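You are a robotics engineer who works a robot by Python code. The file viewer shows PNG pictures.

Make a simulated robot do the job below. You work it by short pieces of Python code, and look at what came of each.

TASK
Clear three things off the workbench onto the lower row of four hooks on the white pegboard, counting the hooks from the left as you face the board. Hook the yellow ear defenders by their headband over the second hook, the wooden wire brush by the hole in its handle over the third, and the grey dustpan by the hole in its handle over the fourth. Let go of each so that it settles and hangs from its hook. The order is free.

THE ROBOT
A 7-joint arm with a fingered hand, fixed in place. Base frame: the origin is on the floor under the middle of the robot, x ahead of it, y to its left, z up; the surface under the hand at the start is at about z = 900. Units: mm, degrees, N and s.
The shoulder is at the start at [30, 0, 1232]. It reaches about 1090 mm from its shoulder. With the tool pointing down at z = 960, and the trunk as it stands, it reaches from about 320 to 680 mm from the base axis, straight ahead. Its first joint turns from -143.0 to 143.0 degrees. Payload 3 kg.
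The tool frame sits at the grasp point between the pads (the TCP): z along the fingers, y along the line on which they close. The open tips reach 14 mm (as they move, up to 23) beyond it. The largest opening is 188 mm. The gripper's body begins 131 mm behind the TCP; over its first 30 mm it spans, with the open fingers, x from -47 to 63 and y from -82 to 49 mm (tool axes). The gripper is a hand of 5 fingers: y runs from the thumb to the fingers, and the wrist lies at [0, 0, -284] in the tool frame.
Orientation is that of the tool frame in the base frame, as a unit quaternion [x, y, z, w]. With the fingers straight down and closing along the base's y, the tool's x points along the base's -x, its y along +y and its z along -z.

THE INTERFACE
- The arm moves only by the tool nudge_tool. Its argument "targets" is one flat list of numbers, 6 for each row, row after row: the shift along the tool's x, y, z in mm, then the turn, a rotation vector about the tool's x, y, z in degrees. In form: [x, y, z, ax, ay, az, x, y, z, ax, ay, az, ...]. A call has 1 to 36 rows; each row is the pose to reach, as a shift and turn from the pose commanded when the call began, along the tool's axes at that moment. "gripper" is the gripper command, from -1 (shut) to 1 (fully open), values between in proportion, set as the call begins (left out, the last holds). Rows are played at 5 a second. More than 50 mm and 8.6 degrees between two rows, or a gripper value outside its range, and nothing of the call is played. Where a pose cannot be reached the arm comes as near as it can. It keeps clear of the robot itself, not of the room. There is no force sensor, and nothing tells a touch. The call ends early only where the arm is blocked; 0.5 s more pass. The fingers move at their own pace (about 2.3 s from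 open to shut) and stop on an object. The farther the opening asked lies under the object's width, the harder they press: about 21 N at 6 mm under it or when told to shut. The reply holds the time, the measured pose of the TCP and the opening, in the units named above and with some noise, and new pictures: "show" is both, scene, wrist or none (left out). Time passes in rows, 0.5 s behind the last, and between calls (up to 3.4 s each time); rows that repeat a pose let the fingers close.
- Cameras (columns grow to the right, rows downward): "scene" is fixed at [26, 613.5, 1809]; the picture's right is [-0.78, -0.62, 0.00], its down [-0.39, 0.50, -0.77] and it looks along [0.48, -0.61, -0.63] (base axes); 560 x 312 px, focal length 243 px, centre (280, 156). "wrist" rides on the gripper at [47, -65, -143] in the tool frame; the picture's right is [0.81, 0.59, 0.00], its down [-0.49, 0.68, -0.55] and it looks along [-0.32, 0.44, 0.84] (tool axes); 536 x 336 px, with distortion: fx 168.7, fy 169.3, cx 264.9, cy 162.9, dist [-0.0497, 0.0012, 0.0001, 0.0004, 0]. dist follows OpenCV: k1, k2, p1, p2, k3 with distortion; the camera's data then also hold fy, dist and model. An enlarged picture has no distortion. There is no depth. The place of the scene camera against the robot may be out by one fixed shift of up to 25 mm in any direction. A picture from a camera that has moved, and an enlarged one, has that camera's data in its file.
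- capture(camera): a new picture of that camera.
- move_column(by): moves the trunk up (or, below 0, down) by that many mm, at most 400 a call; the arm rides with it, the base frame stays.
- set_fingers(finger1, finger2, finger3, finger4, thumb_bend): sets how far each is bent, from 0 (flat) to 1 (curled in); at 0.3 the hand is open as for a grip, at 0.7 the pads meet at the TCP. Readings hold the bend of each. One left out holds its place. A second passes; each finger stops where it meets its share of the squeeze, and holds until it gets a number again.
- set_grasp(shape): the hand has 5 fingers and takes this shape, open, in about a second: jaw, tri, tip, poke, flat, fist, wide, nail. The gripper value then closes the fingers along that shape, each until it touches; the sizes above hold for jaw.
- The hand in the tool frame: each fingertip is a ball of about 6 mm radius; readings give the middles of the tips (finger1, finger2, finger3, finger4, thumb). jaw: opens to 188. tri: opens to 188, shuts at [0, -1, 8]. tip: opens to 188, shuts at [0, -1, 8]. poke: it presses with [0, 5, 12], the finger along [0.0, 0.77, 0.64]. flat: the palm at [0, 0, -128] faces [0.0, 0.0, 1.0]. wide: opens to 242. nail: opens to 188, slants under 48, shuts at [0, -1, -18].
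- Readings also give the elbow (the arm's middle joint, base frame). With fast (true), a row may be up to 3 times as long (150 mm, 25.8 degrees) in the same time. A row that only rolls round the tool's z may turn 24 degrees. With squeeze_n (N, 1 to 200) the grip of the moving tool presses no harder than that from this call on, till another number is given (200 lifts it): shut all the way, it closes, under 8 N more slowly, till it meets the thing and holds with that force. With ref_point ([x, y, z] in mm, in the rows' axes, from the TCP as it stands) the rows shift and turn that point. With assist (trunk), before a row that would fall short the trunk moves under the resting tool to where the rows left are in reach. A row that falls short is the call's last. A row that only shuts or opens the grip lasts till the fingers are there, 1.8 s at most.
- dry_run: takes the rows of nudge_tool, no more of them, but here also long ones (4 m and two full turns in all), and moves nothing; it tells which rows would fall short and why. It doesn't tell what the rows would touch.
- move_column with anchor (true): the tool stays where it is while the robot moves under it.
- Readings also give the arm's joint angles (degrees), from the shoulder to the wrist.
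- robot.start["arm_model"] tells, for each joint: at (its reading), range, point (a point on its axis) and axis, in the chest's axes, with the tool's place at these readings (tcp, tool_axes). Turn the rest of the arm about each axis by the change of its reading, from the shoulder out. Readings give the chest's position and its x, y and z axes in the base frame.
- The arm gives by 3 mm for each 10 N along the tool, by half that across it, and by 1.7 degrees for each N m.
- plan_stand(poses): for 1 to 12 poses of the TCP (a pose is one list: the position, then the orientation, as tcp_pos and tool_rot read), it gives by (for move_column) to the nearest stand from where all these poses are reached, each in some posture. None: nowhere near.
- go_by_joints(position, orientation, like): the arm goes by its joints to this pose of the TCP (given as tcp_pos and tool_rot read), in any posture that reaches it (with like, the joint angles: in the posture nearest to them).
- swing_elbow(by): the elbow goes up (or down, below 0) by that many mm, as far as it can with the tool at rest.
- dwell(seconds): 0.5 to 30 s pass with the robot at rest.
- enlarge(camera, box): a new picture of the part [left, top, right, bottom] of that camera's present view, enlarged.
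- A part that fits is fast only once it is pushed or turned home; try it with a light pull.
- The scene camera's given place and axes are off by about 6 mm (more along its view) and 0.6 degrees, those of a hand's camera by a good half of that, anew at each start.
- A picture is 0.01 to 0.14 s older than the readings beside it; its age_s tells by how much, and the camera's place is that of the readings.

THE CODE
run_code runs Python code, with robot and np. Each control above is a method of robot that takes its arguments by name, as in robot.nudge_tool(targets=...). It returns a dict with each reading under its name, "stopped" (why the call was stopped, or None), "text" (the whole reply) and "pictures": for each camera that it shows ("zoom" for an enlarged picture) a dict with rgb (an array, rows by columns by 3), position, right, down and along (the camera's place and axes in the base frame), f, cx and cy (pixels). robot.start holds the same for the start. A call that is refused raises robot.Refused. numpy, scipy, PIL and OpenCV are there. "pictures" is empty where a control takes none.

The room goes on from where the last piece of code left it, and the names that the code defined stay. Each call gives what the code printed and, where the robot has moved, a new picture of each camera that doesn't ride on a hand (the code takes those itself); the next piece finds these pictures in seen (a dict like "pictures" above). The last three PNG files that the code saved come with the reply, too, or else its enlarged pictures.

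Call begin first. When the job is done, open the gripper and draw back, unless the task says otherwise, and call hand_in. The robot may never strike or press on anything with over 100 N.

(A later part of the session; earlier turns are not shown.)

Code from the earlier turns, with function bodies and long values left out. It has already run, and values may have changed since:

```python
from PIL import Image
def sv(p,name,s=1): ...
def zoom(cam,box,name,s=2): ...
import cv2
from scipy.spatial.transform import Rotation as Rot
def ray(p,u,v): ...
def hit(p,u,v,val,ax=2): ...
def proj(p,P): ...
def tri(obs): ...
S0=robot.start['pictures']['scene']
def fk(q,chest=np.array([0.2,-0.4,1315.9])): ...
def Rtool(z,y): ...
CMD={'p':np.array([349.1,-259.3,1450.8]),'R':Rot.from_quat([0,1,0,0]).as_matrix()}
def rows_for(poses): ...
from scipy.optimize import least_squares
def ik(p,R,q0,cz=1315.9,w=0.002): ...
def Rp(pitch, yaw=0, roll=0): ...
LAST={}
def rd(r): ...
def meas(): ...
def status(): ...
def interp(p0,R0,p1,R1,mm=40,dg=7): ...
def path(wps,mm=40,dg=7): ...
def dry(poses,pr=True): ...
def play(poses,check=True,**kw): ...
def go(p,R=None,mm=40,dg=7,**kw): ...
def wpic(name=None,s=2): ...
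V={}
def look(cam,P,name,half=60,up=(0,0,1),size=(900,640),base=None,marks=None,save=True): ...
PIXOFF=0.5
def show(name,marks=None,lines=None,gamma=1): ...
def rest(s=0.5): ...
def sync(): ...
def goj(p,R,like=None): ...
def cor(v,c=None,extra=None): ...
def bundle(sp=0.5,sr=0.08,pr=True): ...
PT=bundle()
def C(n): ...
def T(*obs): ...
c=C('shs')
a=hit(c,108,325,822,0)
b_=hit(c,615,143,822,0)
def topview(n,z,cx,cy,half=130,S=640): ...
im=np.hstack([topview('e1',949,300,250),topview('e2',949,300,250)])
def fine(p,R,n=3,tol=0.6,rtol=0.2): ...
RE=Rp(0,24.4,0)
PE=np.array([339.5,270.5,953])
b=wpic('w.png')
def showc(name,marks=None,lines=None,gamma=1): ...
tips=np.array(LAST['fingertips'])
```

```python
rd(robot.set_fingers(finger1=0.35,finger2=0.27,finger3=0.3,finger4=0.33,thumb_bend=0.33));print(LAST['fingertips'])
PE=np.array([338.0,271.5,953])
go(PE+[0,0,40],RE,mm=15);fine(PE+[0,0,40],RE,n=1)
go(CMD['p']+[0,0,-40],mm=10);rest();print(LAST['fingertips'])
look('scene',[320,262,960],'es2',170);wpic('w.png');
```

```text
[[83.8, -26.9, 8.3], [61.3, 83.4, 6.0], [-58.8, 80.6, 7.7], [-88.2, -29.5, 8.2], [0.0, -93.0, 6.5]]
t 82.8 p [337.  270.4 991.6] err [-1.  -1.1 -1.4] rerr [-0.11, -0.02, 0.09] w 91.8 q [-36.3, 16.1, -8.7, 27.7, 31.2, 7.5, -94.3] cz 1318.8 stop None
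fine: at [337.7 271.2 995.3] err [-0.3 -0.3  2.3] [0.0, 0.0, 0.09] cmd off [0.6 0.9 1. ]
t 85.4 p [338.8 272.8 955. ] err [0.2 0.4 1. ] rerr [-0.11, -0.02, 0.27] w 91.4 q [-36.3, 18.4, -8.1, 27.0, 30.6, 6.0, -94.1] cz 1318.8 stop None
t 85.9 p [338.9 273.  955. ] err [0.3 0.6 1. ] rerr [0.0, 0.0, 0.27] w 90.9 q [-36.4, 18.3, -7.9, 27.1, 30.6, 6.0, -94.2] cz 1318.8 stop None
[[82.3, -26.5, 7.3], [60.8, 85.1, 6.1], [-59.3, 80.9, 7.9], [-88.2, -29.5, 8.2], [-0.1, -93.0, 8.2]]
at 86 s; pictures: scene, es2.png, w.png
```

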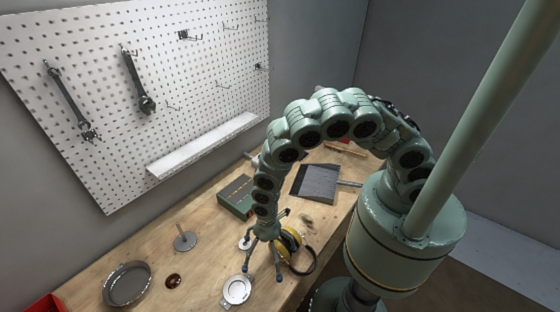

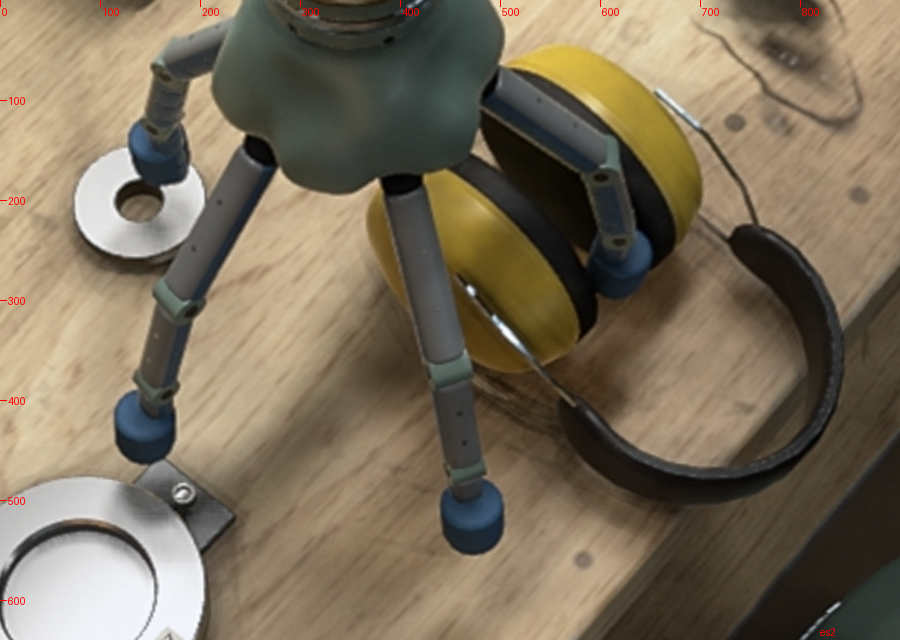

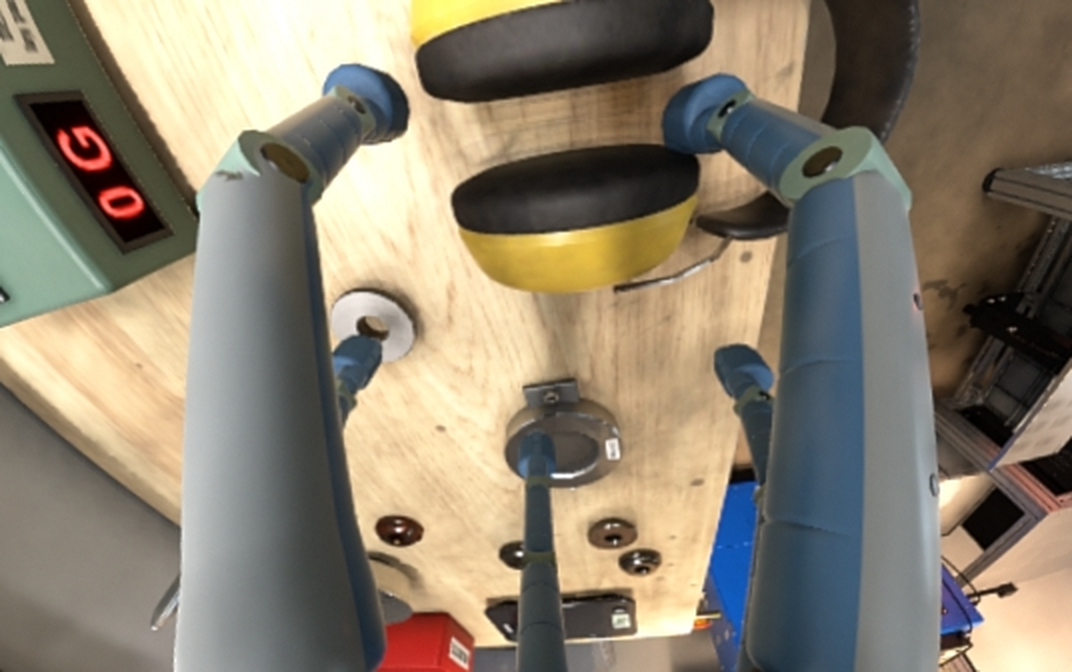

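```python
b=wpic()
look('wrist',[300,215,950],'e4',170,up=(1,0,0),base=b)
look('scene',[290,225,950],'es3',130)
c=C('es2')
print([hit(c,*uv,953) for uv in[(577,405),(755,228),(800,465)]],[hit(c,*uv,983) for uv in[(460,276),(657,92)]])
print(LAST['text'])
```

```text
[array([249.2, 259.9, 953. ]), array([243.6, 157.5, 953. ]), array([172.1, 227.4, 953. ])] [array([306. , 258.6, 983. ]), array([299.5, 149.5, 983. ])]
time: 85.9
tcp_pos: [338.9, 273.0, 955.0]
tool_rot: [-0.213, 0.977, 0.0, 0.0]
width: 90.9
shape: fingers
bend: [0.36, 0.27, 0.3, 0.33, 0.32]
fingertips: [[82.3, -26.5, 7.3], [60.8, 85.1, 6.1], [-59.3, 80.9, 7.9], [-88.2, -29.5, 8.2], [-0.1, -93.0, 8.2]]
joint angles: [-36.4, 18.3, -7.9, 27.1, 30.6, 6.0, -94.2]
elbow: [286.2, 255.7, 1464.7]
trunk travel left (down, up): [-340.0, 150.0]
chest position: [0.4, -0.8, 1318.8]
chest axes: [[1.0, 0.0, 0.0], [0.0, 1.0, 0.0], [0.0, 0.0, 1.0]]
at 86 s; pictures: e4.png, es3.png
```

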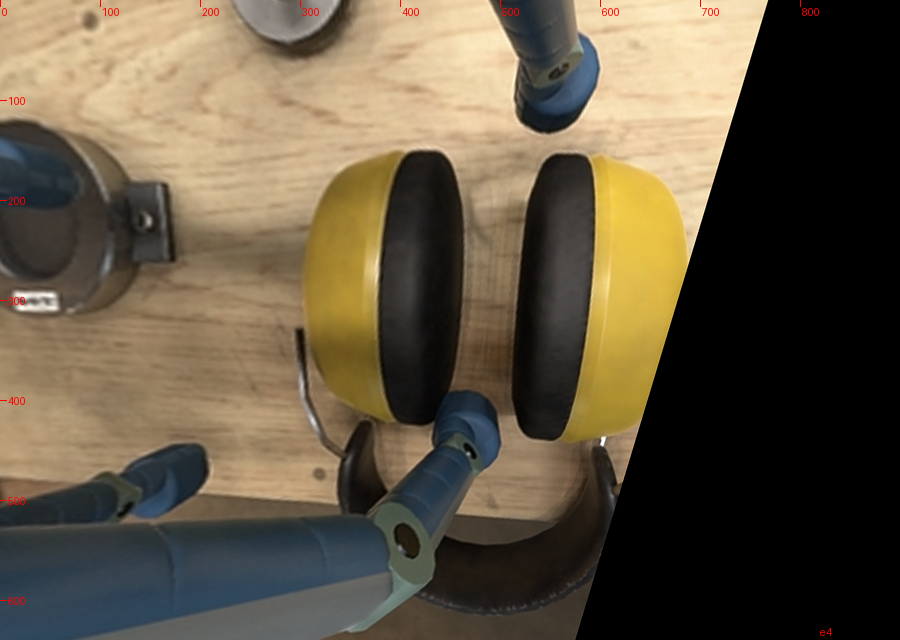

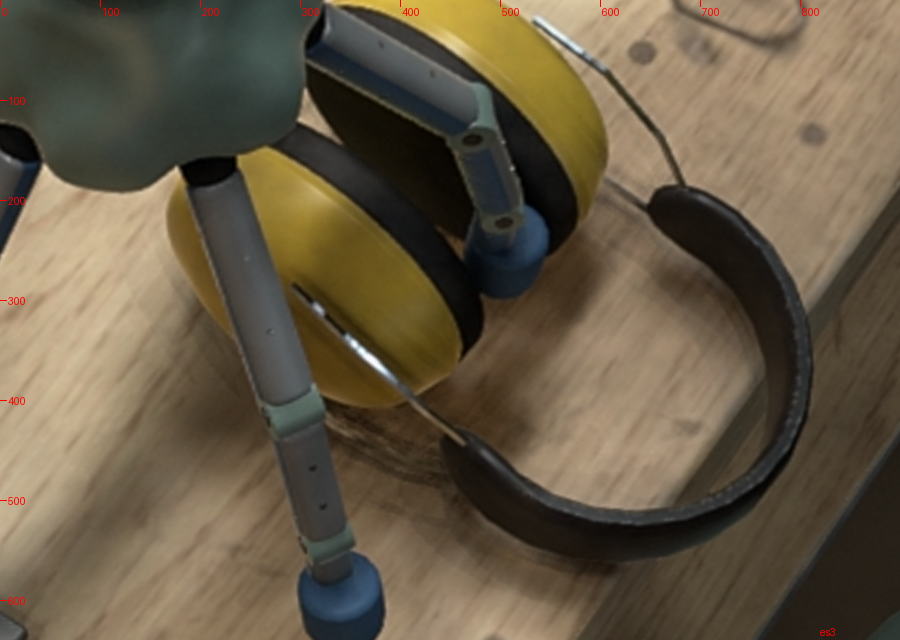

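```python
rd(robot.set_fingers(finger1=0.31))
go(CMD['p']+[0,0,80],mm=15)
RE=Rp(0,-3.4,0);PE=np.array([317.,202.5,953])
go(PE+[0,0,80],RE);rd(robot.set_fingers(finger1=0.36));fine(PE+[0,0,80],RE,n=1)
b=wpic()
look('wrist',[295,204,950],'e5',160,up=(1,0,0),base=b,save=False)
tips=np.array(LAST['fingertips'])
showc('e5',marks=np.vstack([PE+tips@RE.T,PE]))
look('scene',[295,204,970],'es4',170);
```

```text
t 88.8 p [ 337.2  273.7 1034.4] err [-1.4  1.3  0.4] rerr [0.02, -0.11, 0.15] w 97.3 q [-35.0, 14.0, -11.1, 27.5, 34.1, 10.0, -94.6] cz 1319.5 stop None
t 90.0 p [ 319.   203.  1033.8] err [2.  0.5 0.8] rerr [0.45, -0.24, -0.27] w 97.3 q [-33.0, 11.9, -7.1, 32.2, 40.3, 6.1, -83.7] cz 1319.5 stop None
fine: at [ 315.3  202.4 1032.3] err [-1.7 -0.1 -0.7] [0.23, -0.12, -0.04] cmd off [-1.8 -0.1 -0.5]
at 93 s; pictures: scene, _e5.png, es4.png
```

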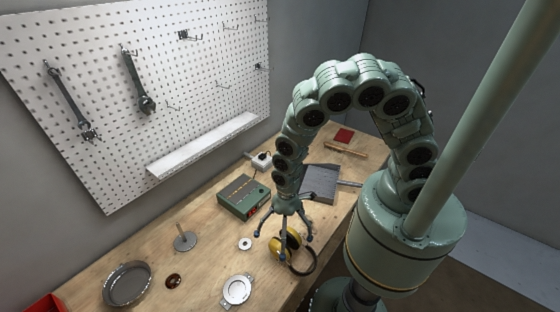

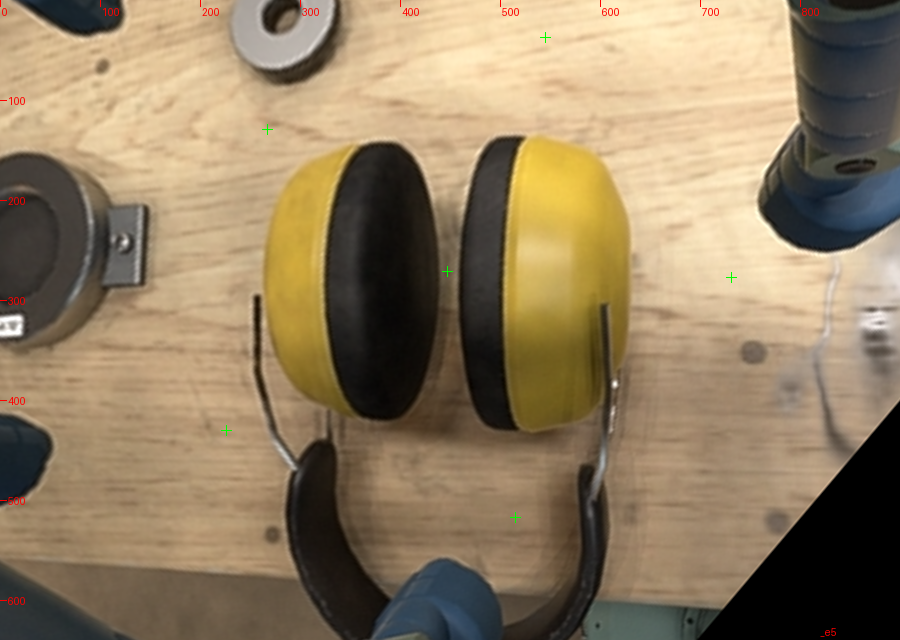

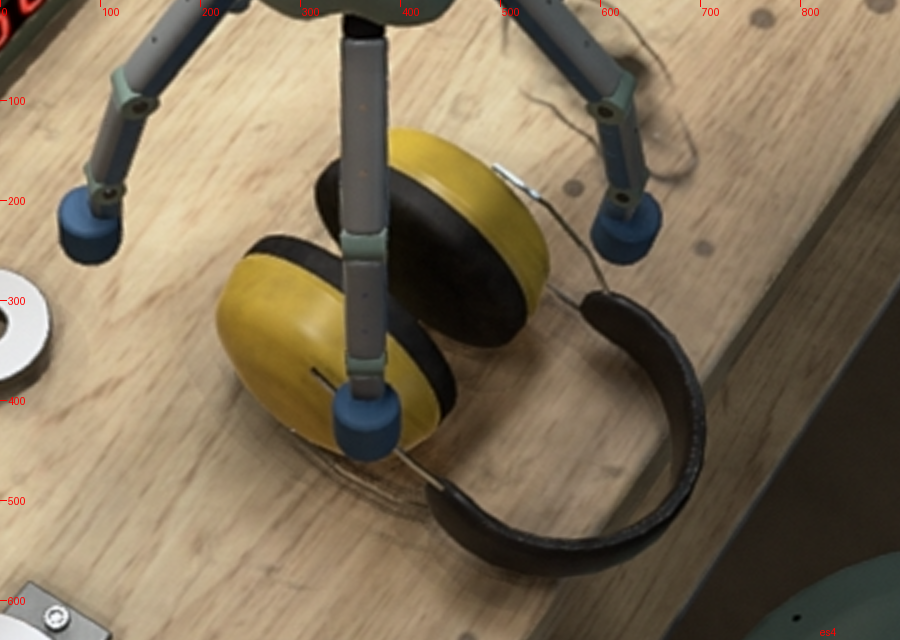

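```python
def bandpatch():
    z=robot.enlarge(camera='scene',box=[255,215,325,285])['pictures']['zoom'];return np.asarray(z['rgb']).astype(np.uint8)
ims=[bandpatch()];H_,W_=ims[0].shape[:2];print(H_,W_)
def darkmask(a):
    g=cv2.cvtColor(a,cv2.COLOR_RGB2GRAY)[int(.72*H_):int(.92*H_),int(.45*W_):int(.9*W_)].astype(float);return (g-g.mean())/g.std()
for k,dz in enumerate([25,14,14,14,12]):
    go(CMD['p']+[0,0,-dz],mm=10);ims.append(bandpatch())
    cc=(darkmask(ims[0])*darkmask(ims[-1])).mean();print('corr',round(cc,3))
    if cc<0.8:break
while len(ims)<6:ims.append(ims[-1]*0)
Image.fromarray(np.vstack([np.hstack(ims[:3]),np.hstack(ims[3:6])])).save('m.png');wpic('w.png');
```

```text
312 560
t 93.5 p [ 314.7  202.3 1006.9] err [-0.5 -0.1 -0.6] rerr [0.3, -0.01, -0.07] w 90.4 q [-33.7, 13.5, -5.1, 32.3, 39.3, 4.2, -84.6] cz 1319.5 stop None
corr 0.985
t 94.2 p [315.1 202.3 993.3] err [-0.1 -0.1 -0.2] rerr [0.41, -0.01, -0.07] w 90.4 q [-34.0, 14.3, -4.1, 32.2, 38.7, 3.2, -85.2] cz 1319.5 stop None
corr 0.96
t 95.0 p [315.4 202.4 980.1] err [ 0.2 -0.   0.6] rerr [0.3, -0.01, -0.07] w 90.4 q [-34.2, 15.2, -3.1, 32.1, 38.0, 2.4, -85.6] cz 1319.5 stop None
corr 0.932
t 95.8 p [315.9 201.7 965.9] err [ 0.7 -0.7  0.4] rerr [0.3, -0.01, -0.07] w 90.4 q [-34.6, 16.1, -2.1, 31.9, 37.3, 1.6, -86.0] cz 1319.5 stop None
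corr 0.9
t 96.6 p [314.2 202.3 954.1] err [-1.  -0.1  0.6] rerr [0.41, -0.01, -0.07] w 90.4 q [-34.8, 16.8, -1.3, 31.7, 36.6, 1.0, -86.3] cz 1319.5 stop None
corr 0.876
at 97 s; pictures: scene, m.png, w.png
```

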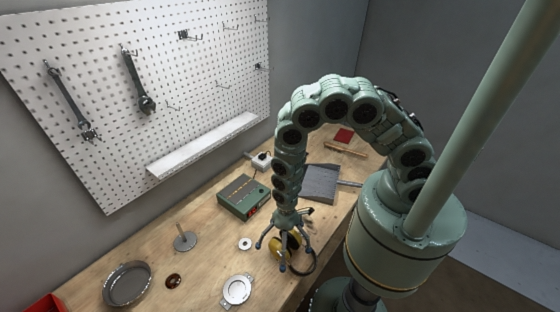

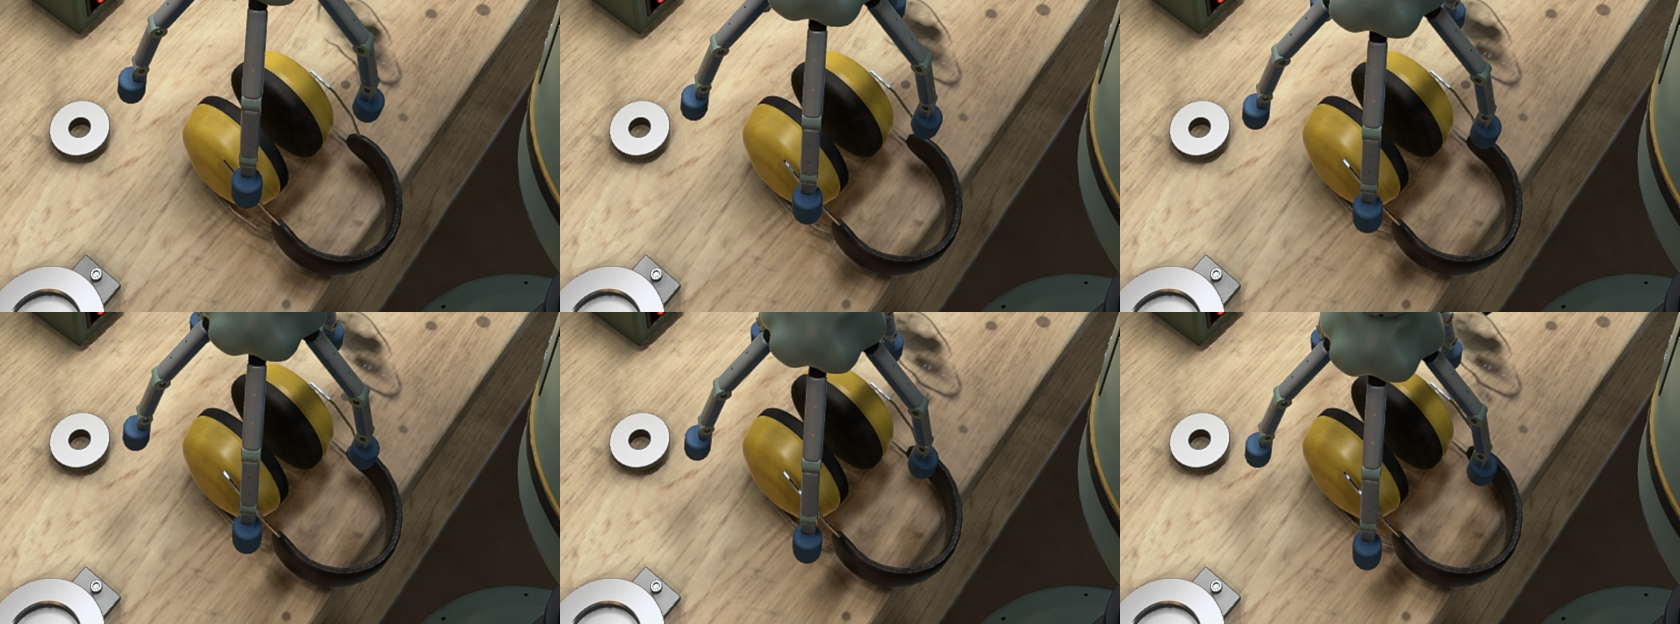

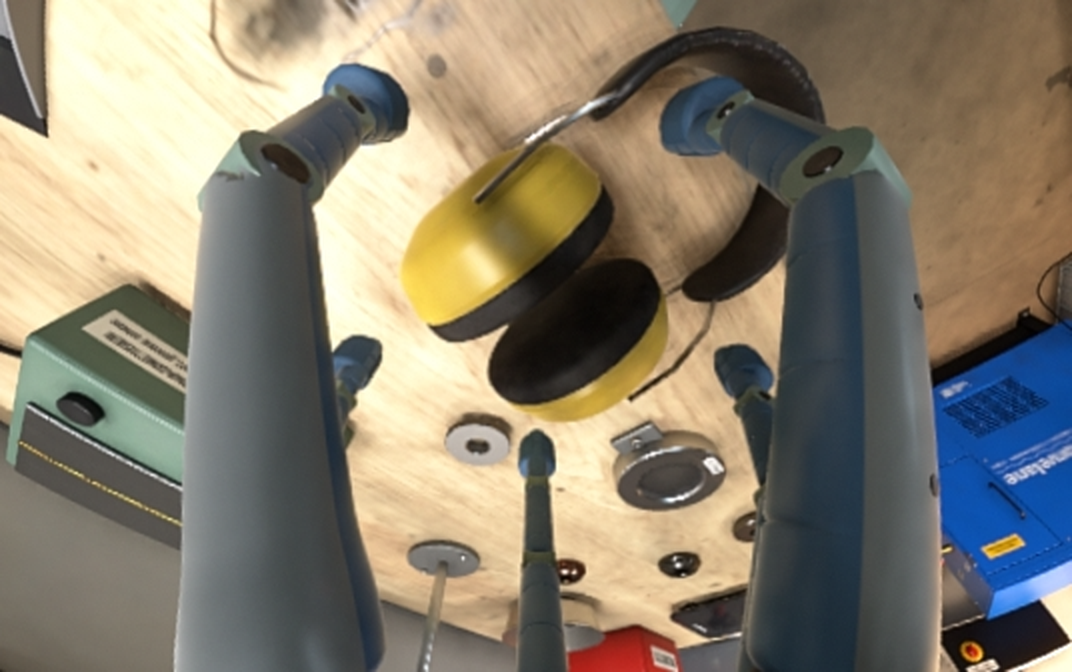

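```python
def hand():print('shape',LAST['shape'],'w',LAST['width'],'bend',LAST['bend'],'tips',LAST['fingertips'])
def grip(g,n=2,**kw):
    rd(robot.nudge_tool(targets=[0.]*6*n,gripper=g,**kw));hand()
grip(0.65);grip(-1,n=6);rest();hand()
wpic('w.png')
go(CMD['p']+[0,0,30],mm=8);rest();hand()
wpic('w2.png');look('scene',[295,204,990],'es4',170);
```

```text
shape jaw w 152.4 bend [0.37, 0.37, 0.37, 0.37, 0.38] tips [[79.6, -26.0, 7.7], [49.4, 66.5, 7.8], [-48.2, 68.9, 7.4], [-79.1, -25.6, 8.1], [-0.1, -83.2, 8.2]]
shape jaw w 109.8 bend [0.49, 0.43, 0.46, 0.53, 0.46] tips [[52.3, -17.1, 7.4], [40.6, 57.4, 8.2], [-37.7, 50.6, 8.4], [-44.8, -15.1, 6.1], [-0.2, -67.0, 7.7]]
t 102.2 p [314.2 202.6 954.3] err [-1.   0.2  0.8] rerr [0.07, 0.11, -0.3] w 109.7 q [-34.8, 16.9, -1.6, 31.6, 36.9, 1.2, -86.0] cz 1319.5 stop None
shape jaw w 109.7 bend [0.49, 0.43, 0.46, 0.53, 0.46] tips [[51.9, -17.3, 6.8], [40.6, 57.4, 8.2], [-37.7, 50.6, 8.4], [-44.8, -15.1, 6.1], [-0.2, -67.0, 7.7]]
t 103.5 p [316.3 202.8 983.6] err [1.1 0.4 0.1] rerr [0.06, -0.23, -0.18] w 109.6 q [-34.6, 15.0, -3.7, 32.1, 37.5, 2.7, -83.9] cz 1319.5 stop None
t 104.0 p [316.3 202.7 983.6] err [1.1 0.3 0.1] rerr [0.06, -0.35, -0.18] w 109.5 q [-34.6, 15.0, -3.7, 32.1, 37.5, 2.7, -83.9] cz 1319.5 stop None
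shape jaw w 109.5 bend [0.49, 0.43, 0.46, 0.53, 0.46] tips [[51.9, -17.3, 6.8], [41.8, 57.4, 8.6], [-37.7, 50.6, 8.4], [-44.9, -14.1, 6.8], [-0.2, -67.0, 7.7]]
at 104 s; pictures: scene, w.png, w2.png, es4.png
```

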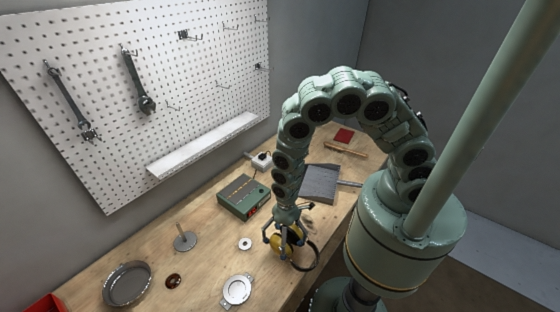

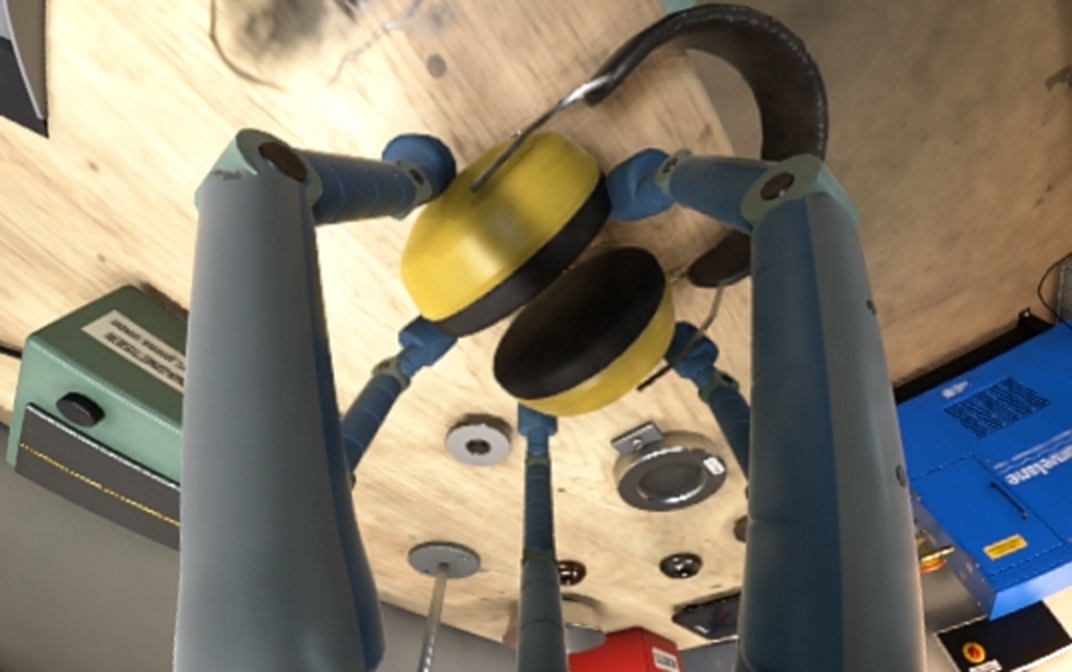

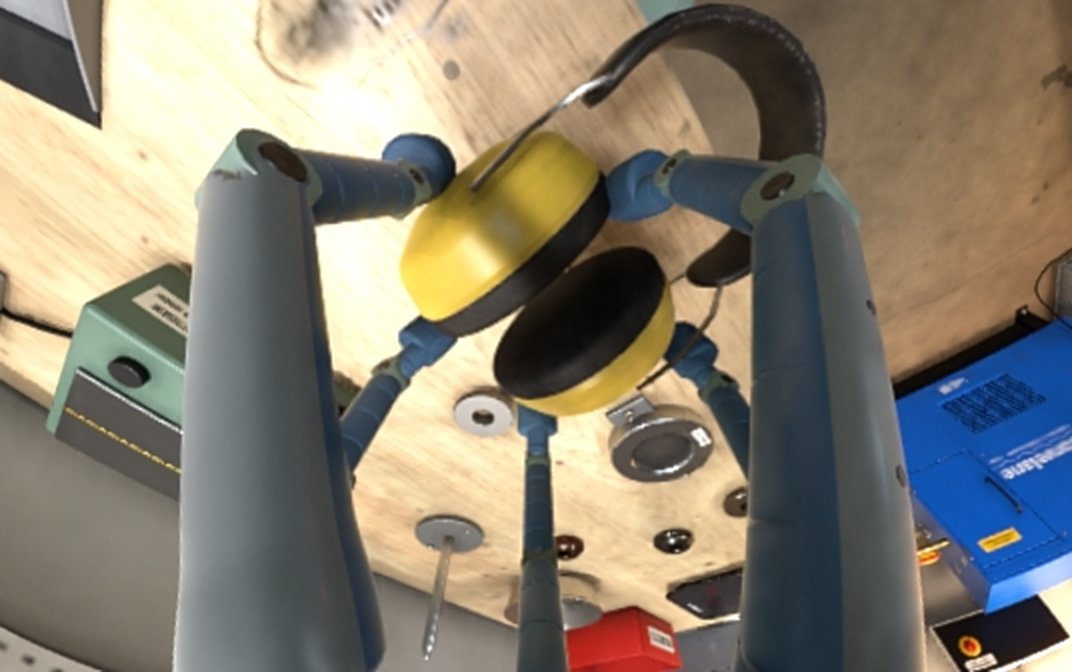

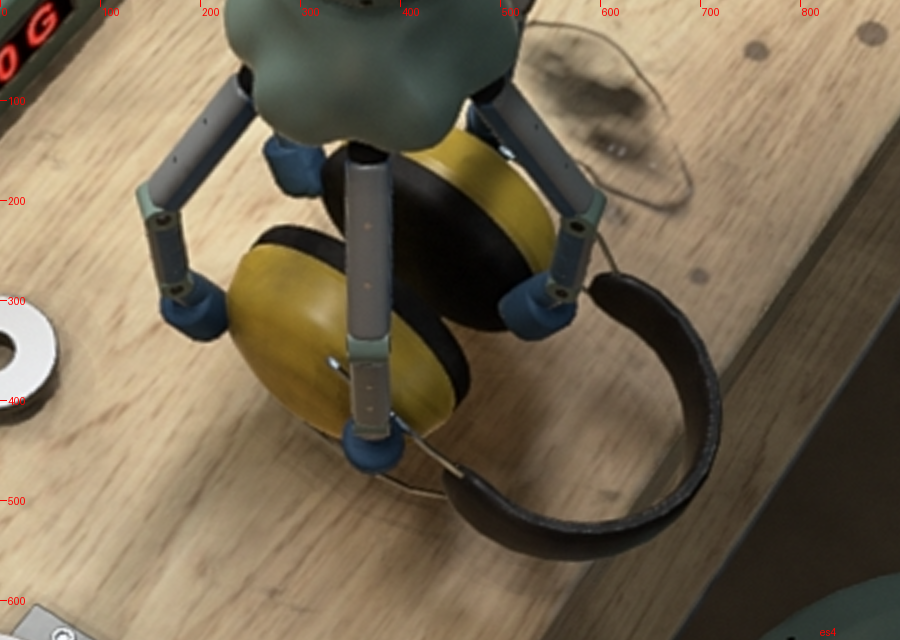

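```python
b=wpic();b.update(cam='wrist',base=dict(b));V['wE']=b
mp,mR=meas()
def tool(X,pose=None):
    p,R=pose or meas();return (np.asarray(X)-p)@R
for a,s in [((473,188),(503,150)),((641,388),(332,362)),((607,79),(620,275)),((720,285),(462,474))]:
    X,e=T(('wE',a[0]/2,a[1]/2),('es4',*s));print(tool(X),e)
look('wrist',mp+mR@[110,0,5],'e6',80,up=mR[:,0],base=b,save=False);show('e6',gamma=0.6)
show('es4',gamma=0.6)
```

```text
[ 16.5 -56.2 -29.7] [0.3 0.3]
[ 20.6  52.8 -26.5] [0.7 0.7]
[ 71.4 -55.4   4.8] [0.9 0.9]
[74.7 47.5  5.4] [0.5 0.5]
at 104 s; pictures: e6.png, es4.png
```

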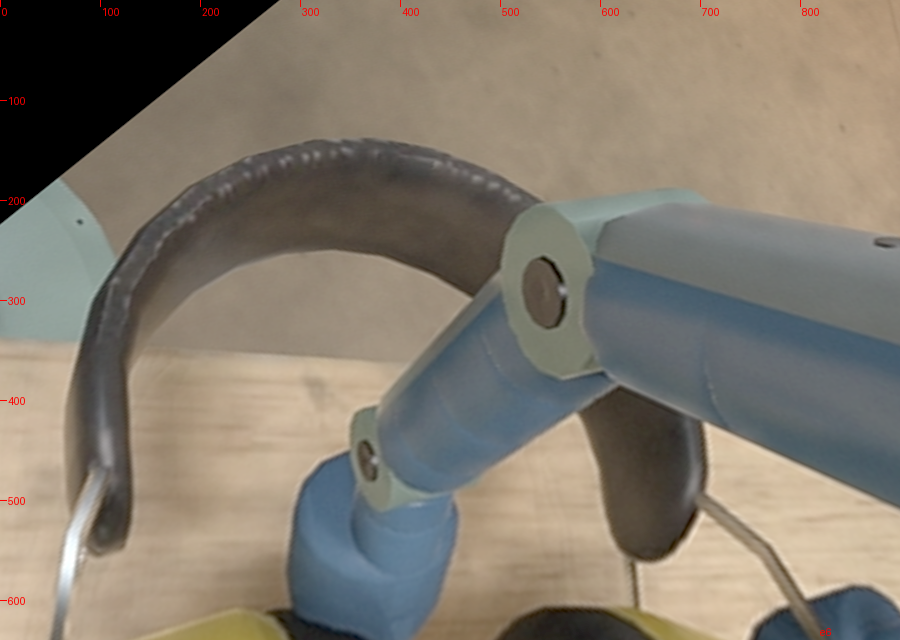

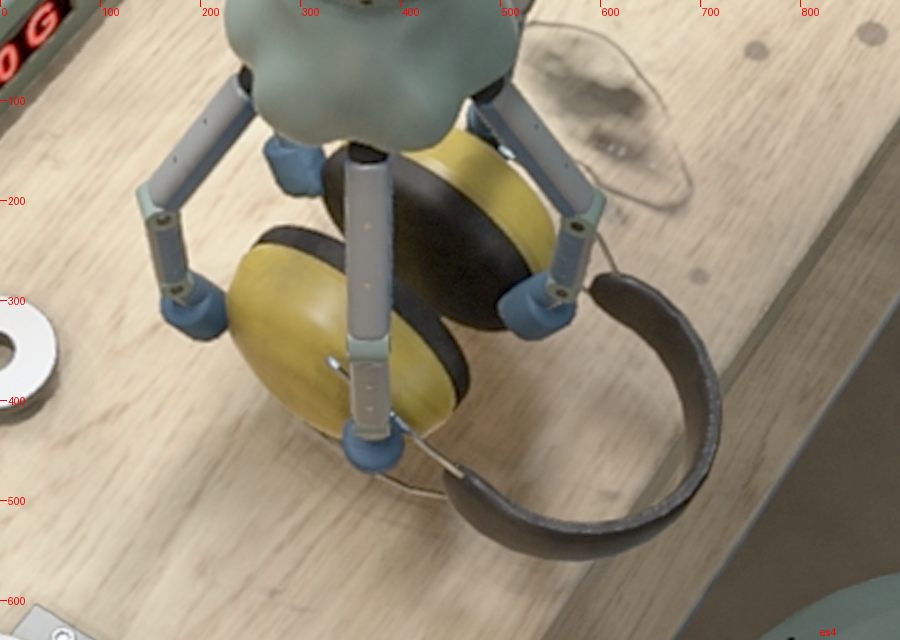

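```python
def hit_tool(n,u,v,val,ax,pose=None):
    p,R=pose or V[n]['mpose'];o,d=ray(C(n),u,v);o=(o-p)@R;d=d@R;return o+d*(val-o[ax])/d[ax]
cw=[(110,310),(160,225),(240,172),(320,152),(400,155),(480,180)];cs=[(660,312),(700,365),(714,420),(690,480),(640,515),(580,526),(520,512)]
def res(x):
    r=[]
    for n,cc in(('e6',cw),('es4',cs)):
        for uv in cc:
            P=hit_tool(n,*uv,x[3],2);r.append(np.hypot(P[0]-x[0],P[1]-x[1])-x[2])
    return r
s=least_squares(res,[85,-5,52,3]);print(s.x,np.round(s.fun,1))
print('lower inner edge',hit_tool('e6',350,250,s.x[0]+s.x[2]-4,0))
W_=[([345,225,1110],RE),([470,240,1180],Rp(10,0,20)),([500,243,1220],Rp(30,0,100)),([540,243,1260],Rp(55,0,180)),([600,243,1290],Rp(88,0,180))]
dry(path(W_))
dry(path(W_+[([785,243,1290],Rp(90,0,180)),([785,243,1250],Rp(90,0,180))]));
```

```text
[88.5 -6.2 50.6 15.4] [ 0.2  0.7  0.1 -0.3 -0.2  0.4  0.5 -1.6 -0.1  0.4  0.1 -0.  -0.3]
lower inner edge [135.2  -5.6  52.8]
every row is in reach
every row is in reach
at 104 s; pictures: scene
```

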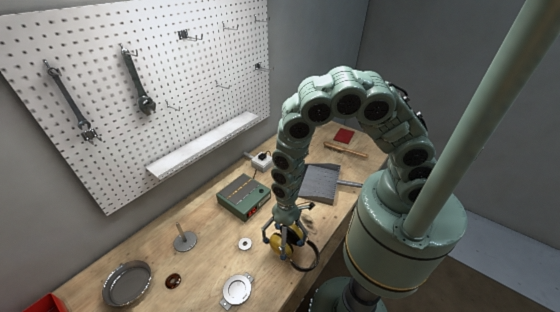

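```python
S=cor(dict(S0,cam='scene',base=S0))
print('box',[hit(S,u,v,975) for u,v in[(217,195),(245,174),(271,192),(246,212)]])
print('finger4 flat at',mp+mR@[-136,-44,-17])
go([335,215,978],RE,mm=8)
rd(robot.set_fingers(finger4=0.42,finger1=0.43));rest();hand()
wpic('w.png');
```

```text
box [array([685. , 214.1, 975. ]), array([682.8,  40.6, 975. ]), array([508.9,  52.3, 975. ]), array([519.2, 201.4, 975. ])]
finger4 flat at [ 449.2  150.4 1001.5]
t 105.4 p [333.7 214.6 979.1] err [-1.3 -0.4  1.1] rerr [-0.24, -0.22, -0.15] w 109.5 q [-32.9, 15.8, -6.0, 30.4, 38.0, 4.2, -81.9] cz 1319.5 stop None
t 106.9 p [333.9 214.8 979.2] err [-1.1 -0.2  1.2] rerr [-0.12, -0.23, -0.15] w 65.4 q [-32.9, 15.8, -5.9, 30.5, 38.0, 4.2, -82.0] cz 1319.5 stop None
shape fingers w 65.4 bend [0.43, 0.43, 0.46, 0.43, 0.46] tips [[65.8, -22.2, 7.4], [41.8, 57.4, 8.6], [-37.7, 50.6, 8.4], [-67.0, -22.3, 8.4], [-0.2, -67.0, 7.7]]
at 107 s; pictures: scene, w.png
```

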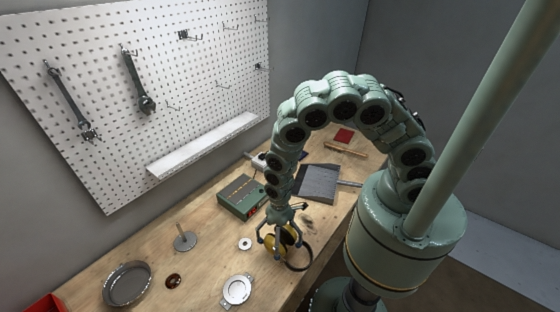

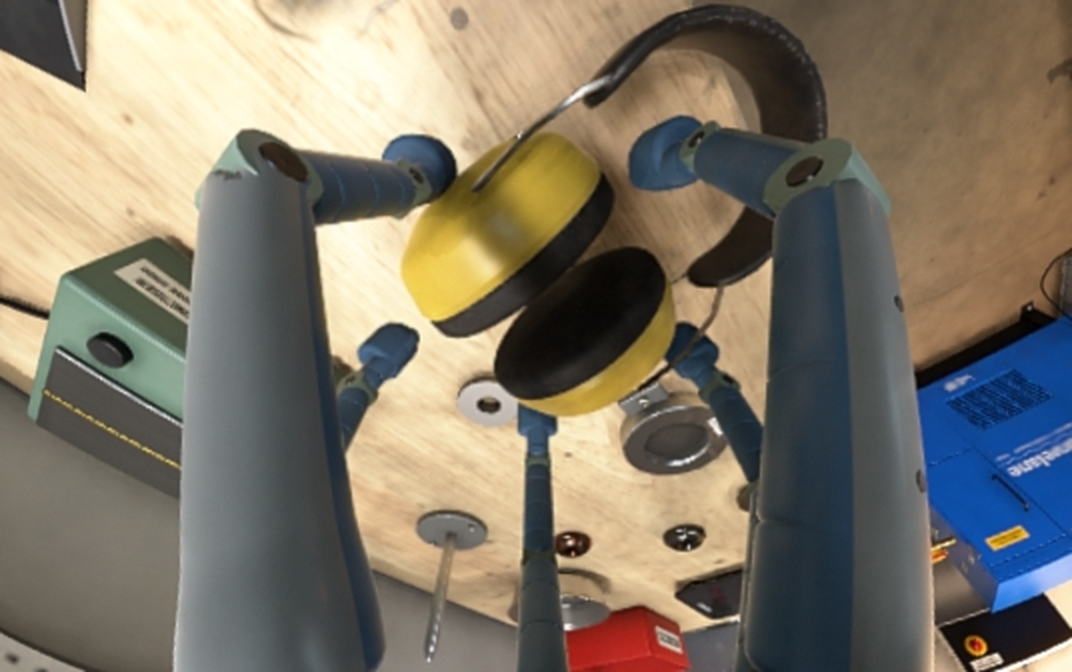

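```python
rd(robot.set_fingers(finger4=0.7,finger1=0.7));rest();hand()
W_=[([365,225,1110],RE),([470,240,1180],Rp(10,0,20)),([500,243,1220],Rp(30,0,100)),([540,243,1260],Rp(55,0,180)),([600,243,1280],Rp(90,0,180))]
play(path(W_,mm=25,dg=6));rest();hand()
wpic('w.png');look('scene',[680,243,1300],'es5',240);
```

```text
t 108.5 p [333.9 214.8 979.2] err [-1.1 -0.2  1.2] rerr [-0.12, -0.23, -0.15] w 59.4 q [-32.9, 15.8, -5.9, 30.4, 38.0, 4.2, -82.0] cz 1319.5 stop None
shape fingers w 59.4 bend [0.48, 0.43, 0.46, 0.51, 0.46] tips [[55.4, -17.7, 12.4], [41.8, 57.4, 8.6], [-37.7, 50.6, 8.4], [-46.8, -14.5, 12.8], [-0.2, -67.0, 7.7]]
t 118.8 p [ 598.8  243.4 1281.8] err [-1.2  0.4  1.8] rerr [-0.08, -0.0, -0.08] w 59.4 q [-50.3, 15.8, -1.0, 34.0, 51.8, -30.3, 93.4] cz 1316.3 stop None
t 119.3 p [ 599.2  242.9 1280.1] err [-0.8 -0.1  0.1] rerr [-0.08, -0.0, -0.08] w 59.4 q [-50.2, 15.8, -1.0, 34.0, 51.8, -30.3, 93.4] cz 1317.6 stop None
shape fingers w 59.4 bend [0.47, 0.43, 0.47, 0.52, 0.46] tips [[55.4, -18.6, 12.8], [41.8, 57.4, 8.6], [-35.2, 48.8, 7.9], [-45.1, -15.4, 11.8], [-0.2, -67.0, 7.7]]
at 119 s; pictures: scene, w.png, es5.png
```

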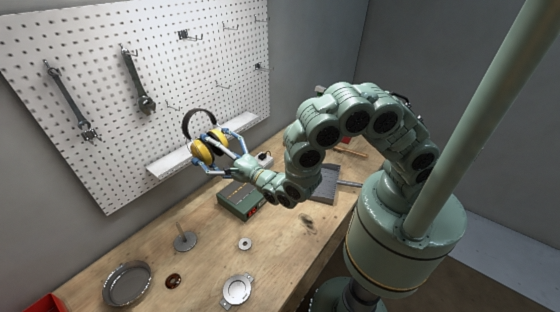

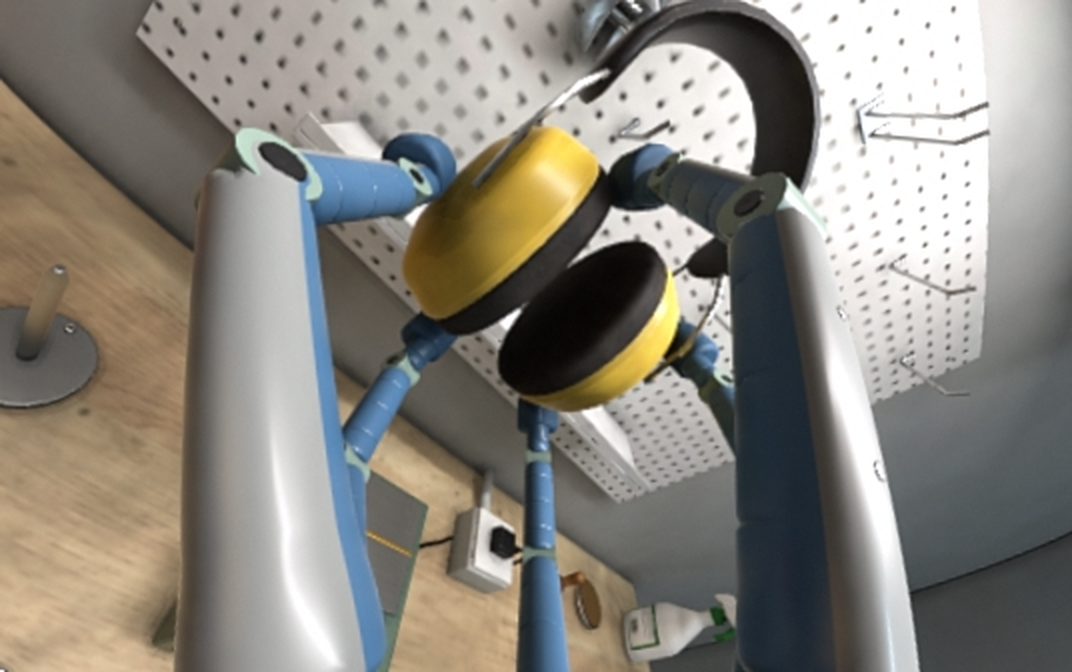

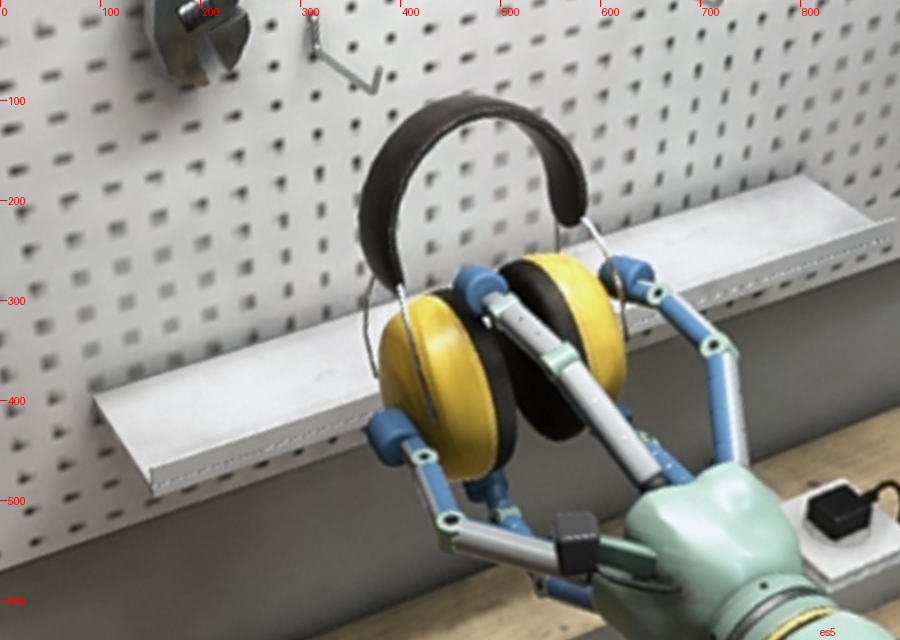

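```python
b=wpic();mp,mR=meas()
look('wrist',[740,385,1198],'shL',60,base=b,save=False);showc('shL',marks=[[729,393,1205],[729,393,1186],[822,393,1191]])
look('wrist',mp+mR@[100,0,15],'e7',90,base=b,save=False);showc('e7',marks=[PT['h2tip'],PT['h2bend'],PT['h2root']],gamma=0.7)
look('scene',mp+mR@[100,0,15],'es6',110,save=False);showc('es6',marks=[PT['h2tip'],PT['h2bend'],PT['h2root']],gamma=0.7)
```

```text
at 119 s; pictures: _shL.png, _e7.png, _es6.png
```

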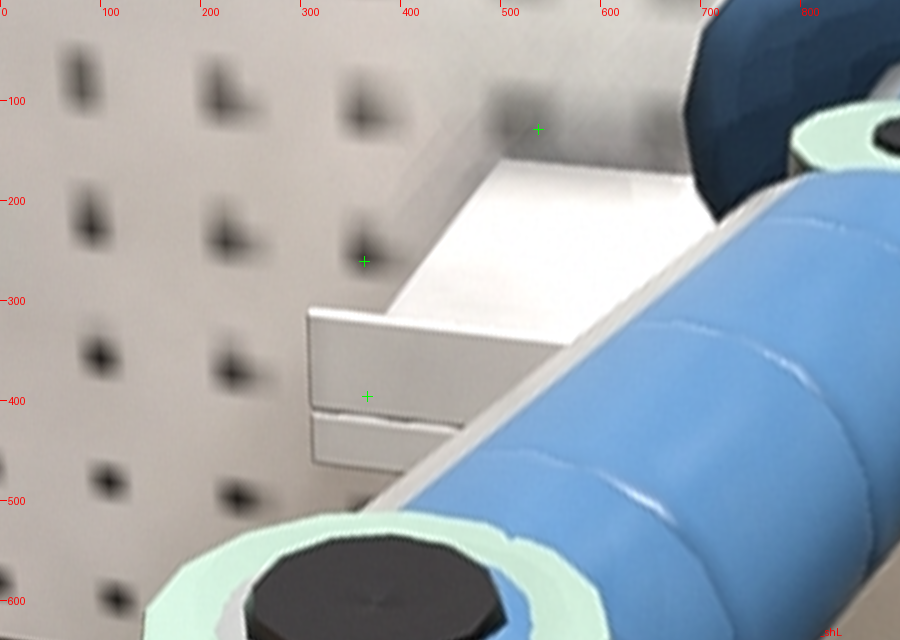

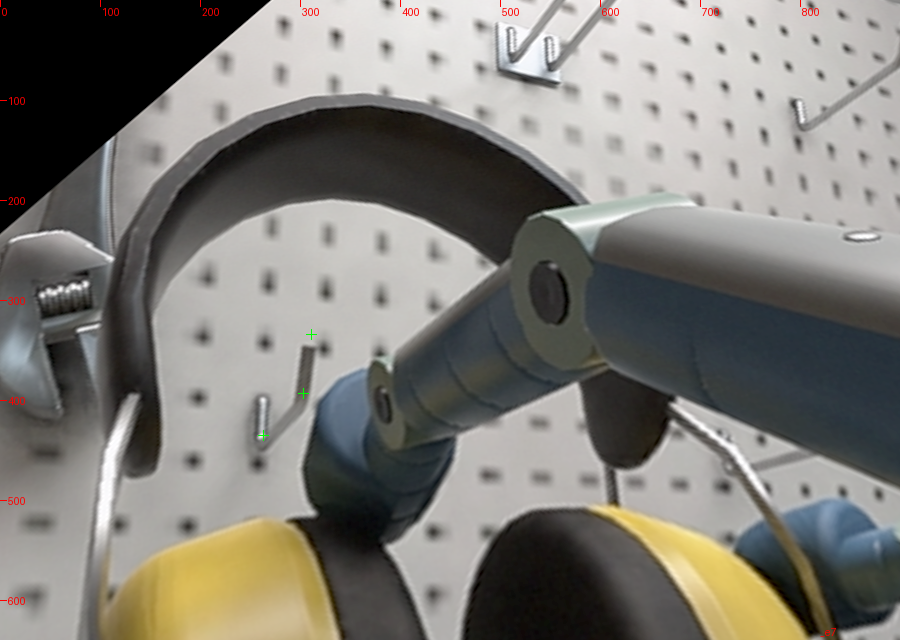

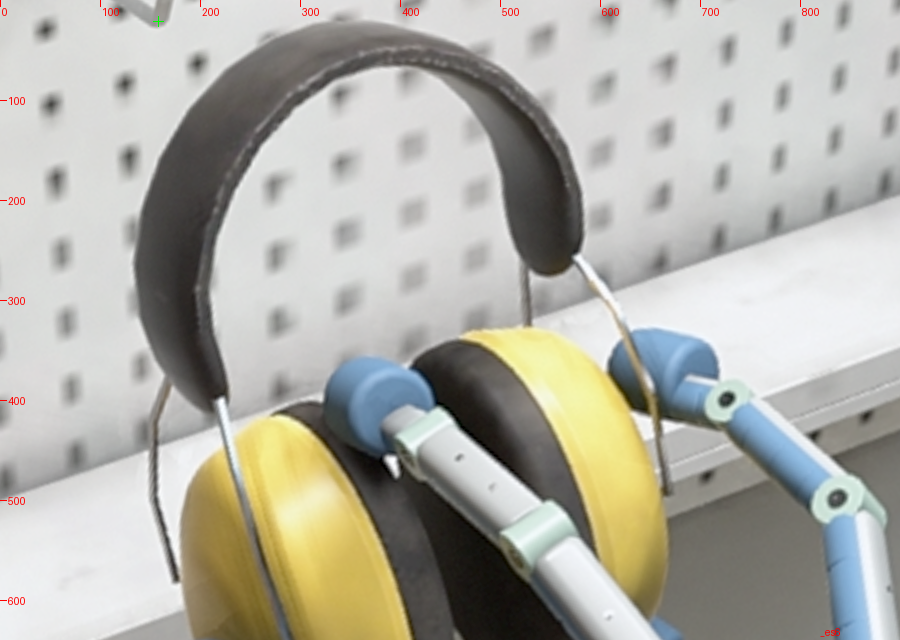

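```python
for a,s in [((134,396),(219,399)),((671,402),(577,256))]:
    X,e=T(('e7',*a),('es6',*s));print(tool(X),e)
cw=[(130,250),(180,170),(260,118),(360,101),(460,122),(550,180)];cs=[(204,290),(225,190),(290,105),(390,58),(480,72),(550,140),(575,210)]
def res(x):
    r=[]
    for n,cc in(('e7',cw),('es6',cs)):
        for uv in cc:
            P=hit_tool(n,*uv,x[3],2);r.append(np.hypot(P[0]-x[0],P[1]-x[1])-x[2])
    return r
s=least_squares(res,[85,-5,52,3]);print(s.x,np.round(s.fun,1))
print('far inner edge',hit_tool('e7',340,198,s.x[0]+s.x[2]-4,0))
print('shelf lip',T(('shL',309,311),('es5',150,469)),T(('shL',313,462),('es5',153,494)),T(('shL',503,158),('es5',93,396)))
print('hook',T(('e7',308,347),('h2s',527,315)),T(('e7',261,443),('h2s',376,267)))
```

```text
[ 73.9 -56.6  15.5] [1. 1.]
[80.5 49.  16.3] [0.6 0.6]
[89.5 -4.5 55.2 25. ] [ 2.2  2.   0.8 -0.7 -1.7 -2.1 -5.3 -0.4  2.4  1.9 -0.8 -1.1  2.6]
far inner edge [140.7  -9.8  70.9]
shelf lip (array([ 721.9,  396.5, 1203.4]), array([2.9, 2.9])) (array([ 722.9,  396.2, 1183.2]), array([4.2, 4.2])) (array([ 818. ,  395.9, 1189.8]), array([3.1, 3.1]))
hook (array([ 741.5,  242.5, 1399.6]), array([1., 1.])) (array([ 816.8,  242.6, 1379. ]), array([1.1, 1.1]))
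at 119 s; pictures: none, as the robot has not moved
```

```python
XB=822.;Y0=17.;Z0=1402.;PY=25.2;PZ=25.2
def holes(c,rgb,irange=(-12,23),jrange=(-11,16),dbg=None,res=1.0):
    ys=np.arange(Y0+irange[1]*PY+20,Y0+irange[0]*PY-20,-res);zs_=np.arange(Z0+jrange[1]*PZ+20,Z0+jrange[0]*PZ-20,-res)
    Yg,Zg=np.meshgrid(ys,zs_);P=np.c_[np.full(Yg.size,XB),Yg.ravel(),Zg.ravel()]
    d=P-c['position'];zc=d@c['along'];ok=(zc>0)&(zc/np.linalg.norm(d,axis=1)>0.45)
    uv=proj(c,P).astype(np.float32)-PIXOFF;uv[~ok]=-100
    g=cv2.cvtColor(np.asarray(rgb).astype(np.uint8),cv2.COLOR_RGB2GRAY).astype(np.float32)
    im=cv2.remap(g,uv[:,0].reshape(Yg.shape),uv[:,1].reshape(Yg.shape),cv2.INTER_LINEAR,borderValue=0)
    out=[];k=12;yy,xx=np.mgrid[-k:k+1,-k:k+1];rr=np.hypot(xx,yy)
    for i in range(irange[0],irange[1]+1):
        for j in range(jrange[0],jrange[1]+1):
            u=(ys[0]-(Y0+i*PY))/res;v=(zs_[0]-(Z0+j*PZ))/res;good=True;u0,v0=u,v
            for it in range(4):
                w=cv2.getRectSubPix(im,(2*k+1,2*k+1),(float(u),float(v)))
                bg=np.percentile(w,75)
                if bg<90:good=False;break
                dk=np.clip(1-w/bg-0.05,0,None)*(rr<=(12 if it==0 else 9))
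                if dk.sum()<1.0:good=False;break
                u+=(dk*xx).sum()/dk.sum();v+=(dk*yy).sum()/dk.sum()
                if np.hypot(u-u0,v-v0)>11:good=False;break
            if not good:continue
            ring=w[(rr>9.5)&(rr<12)]
            if ring.min()<0.85*bg or dk.max()<0.12 or dk.sum()>60:continue
            q=np.array([XB,ys[0]-u*res,zs_[0]-v*res]);px=proj(c,q)
            sc=np.linalg.norm(proj(c,q+[0,1,0])-px),np.linalg.norm(proj(c,q+[0,0,1])-px)
            if min(sc)<0.22:continue
            out.append((i,j,px[0],px[1],np.mean(sc)))
    return np.array(out)
def movecam(c,x):
    dR=Rot.from_rotvec(np.radians(x[3:6])).as_matrix();o=dict(c)
    o.update(position=np.asarray(c['position'])+x[:3],right=dR@c['right'],down=dR@c['down'],along=dR@c['along']);return o
def pnp(views,x0=None,iters=2,fitratio=False,pr=True):
    x=np.zeros(7) if x0 is None else np.r_[x0[:6],0]
    for it in range(iters):
        Hs=[holes(movecam(c,x),c['rgb']) for c in views]
        def res(x):
            r=[]
            for c,h in zip(views,Hs):
                if len(h)==0:continue
                P=np.c_[np.full(len(h),XB),Y0+h[:,0]*PY,Z0+h[:,1]*(PZ+(x[6] if fitratio else 0))]
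                r.append(((proj(movecam(c,x),P)-h[:,2:4])/np.hypot(0.15,0.4*h[:,4:5])).ravel())
            return np.r_[np.concatenate(r),x[6]*0.01]
        s=least_squares(res,x,loss='cauchy',f_scale=1.5);x=s.x
    n=sum(len(h) for h in Hs)
    cov=np.linalg.inv(s.jac.T@s.jac)
    if pr:print('pnp n',n,'med',round(np.median(abs(s.fun)),2),'x',np.round(x,2).tolist(),'sd',np.round(np.sqrt(np.diag(cov))[:6],2).tolist())
    return x
def fix(p,cam):
    o=dict(p);o['cam']=cam;o['base']=p if cam=='wrist' else S0;return cor(o)
SZ=[fix(robot.enlarge(camera='scene',box=bx)['pictures']['zoom'],'scene') for bx in([0,0,140,78],[140,0,280,78],[10,78,150,156],[150,60,280,133],[60,150,180,217])]
xs=pnp(SZ,fitratio=True,iters=3)
for n in('h3a','h3b','h4c','h3d','h2e','e7'):
    c=fix(V[n]['base'],'wrist');print(n,c['position']);pnp([c],fitratio=True,iters=3)
```

```text
pnp n 540 med 0.65 x [-3.61, -2.14, 10.15, 0.38, 0.18, 0.22, 0.01] sd [0.23, 0.22, 0.38, 0.01, 0.02, 0.02]
h3a [ 382.6 -162.1 1464.1]
pnp n 285 med 0.5 x [2.04, 1.0, 2.01, 0.28, 0.13, -0.01, 0.01] sd [0.19, 0.27, 0.3, 0.01, 0.04, 0.03]
h3b [ 562.9 -363.6 1493. ]
pnp n 201 med 0.5 x [3.14, 1.95, 0.16, 0.23, 0.05, 0.02, -0.03] sd [0.34, 0.16, 0.23, 0.02, 0.03, 0.04]
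h4c [ 533.7  -63.  1501.2]
pnp n 217 med 0.49 x [-0.19, -2.74, -0.53, 0.14, -0.16, 0.08, -0.03] sd [0.13, 0.17, 0.18, 0.01, 0.03, 0.02]
h3d [ 490.9  133.7 1535.6]
pnp n 243 med 0.54 x [3.77, 1.37, 1.62, 0.1, 0.06, -0.28, 0.03] sd [0.18, 0.22, 0.23, 0.02, 0.03, 0.03]
h2e [ 490.   333.8 1536.6]
pnp n 290 med 0.53 x [4.17, 0.65, 3.18, 0.1, 0.13, -0.21, 0.04] sd [0.14, 0.14, 0.17, 0.01, 0.02, 0.02]
e7 [ 460.5  306.1 1322.7]
pnp n 150 med 0.61 x [3.71, 0.38, 6.75, 0.15, 0.02, -0.23, 0.03] sd [0.18, 0.22, 0.32, 0.02, 0.04, 0.03]
at 119 s; pictures: 258_zoom.png, 259_zoom.png, 260_zoom.png
```

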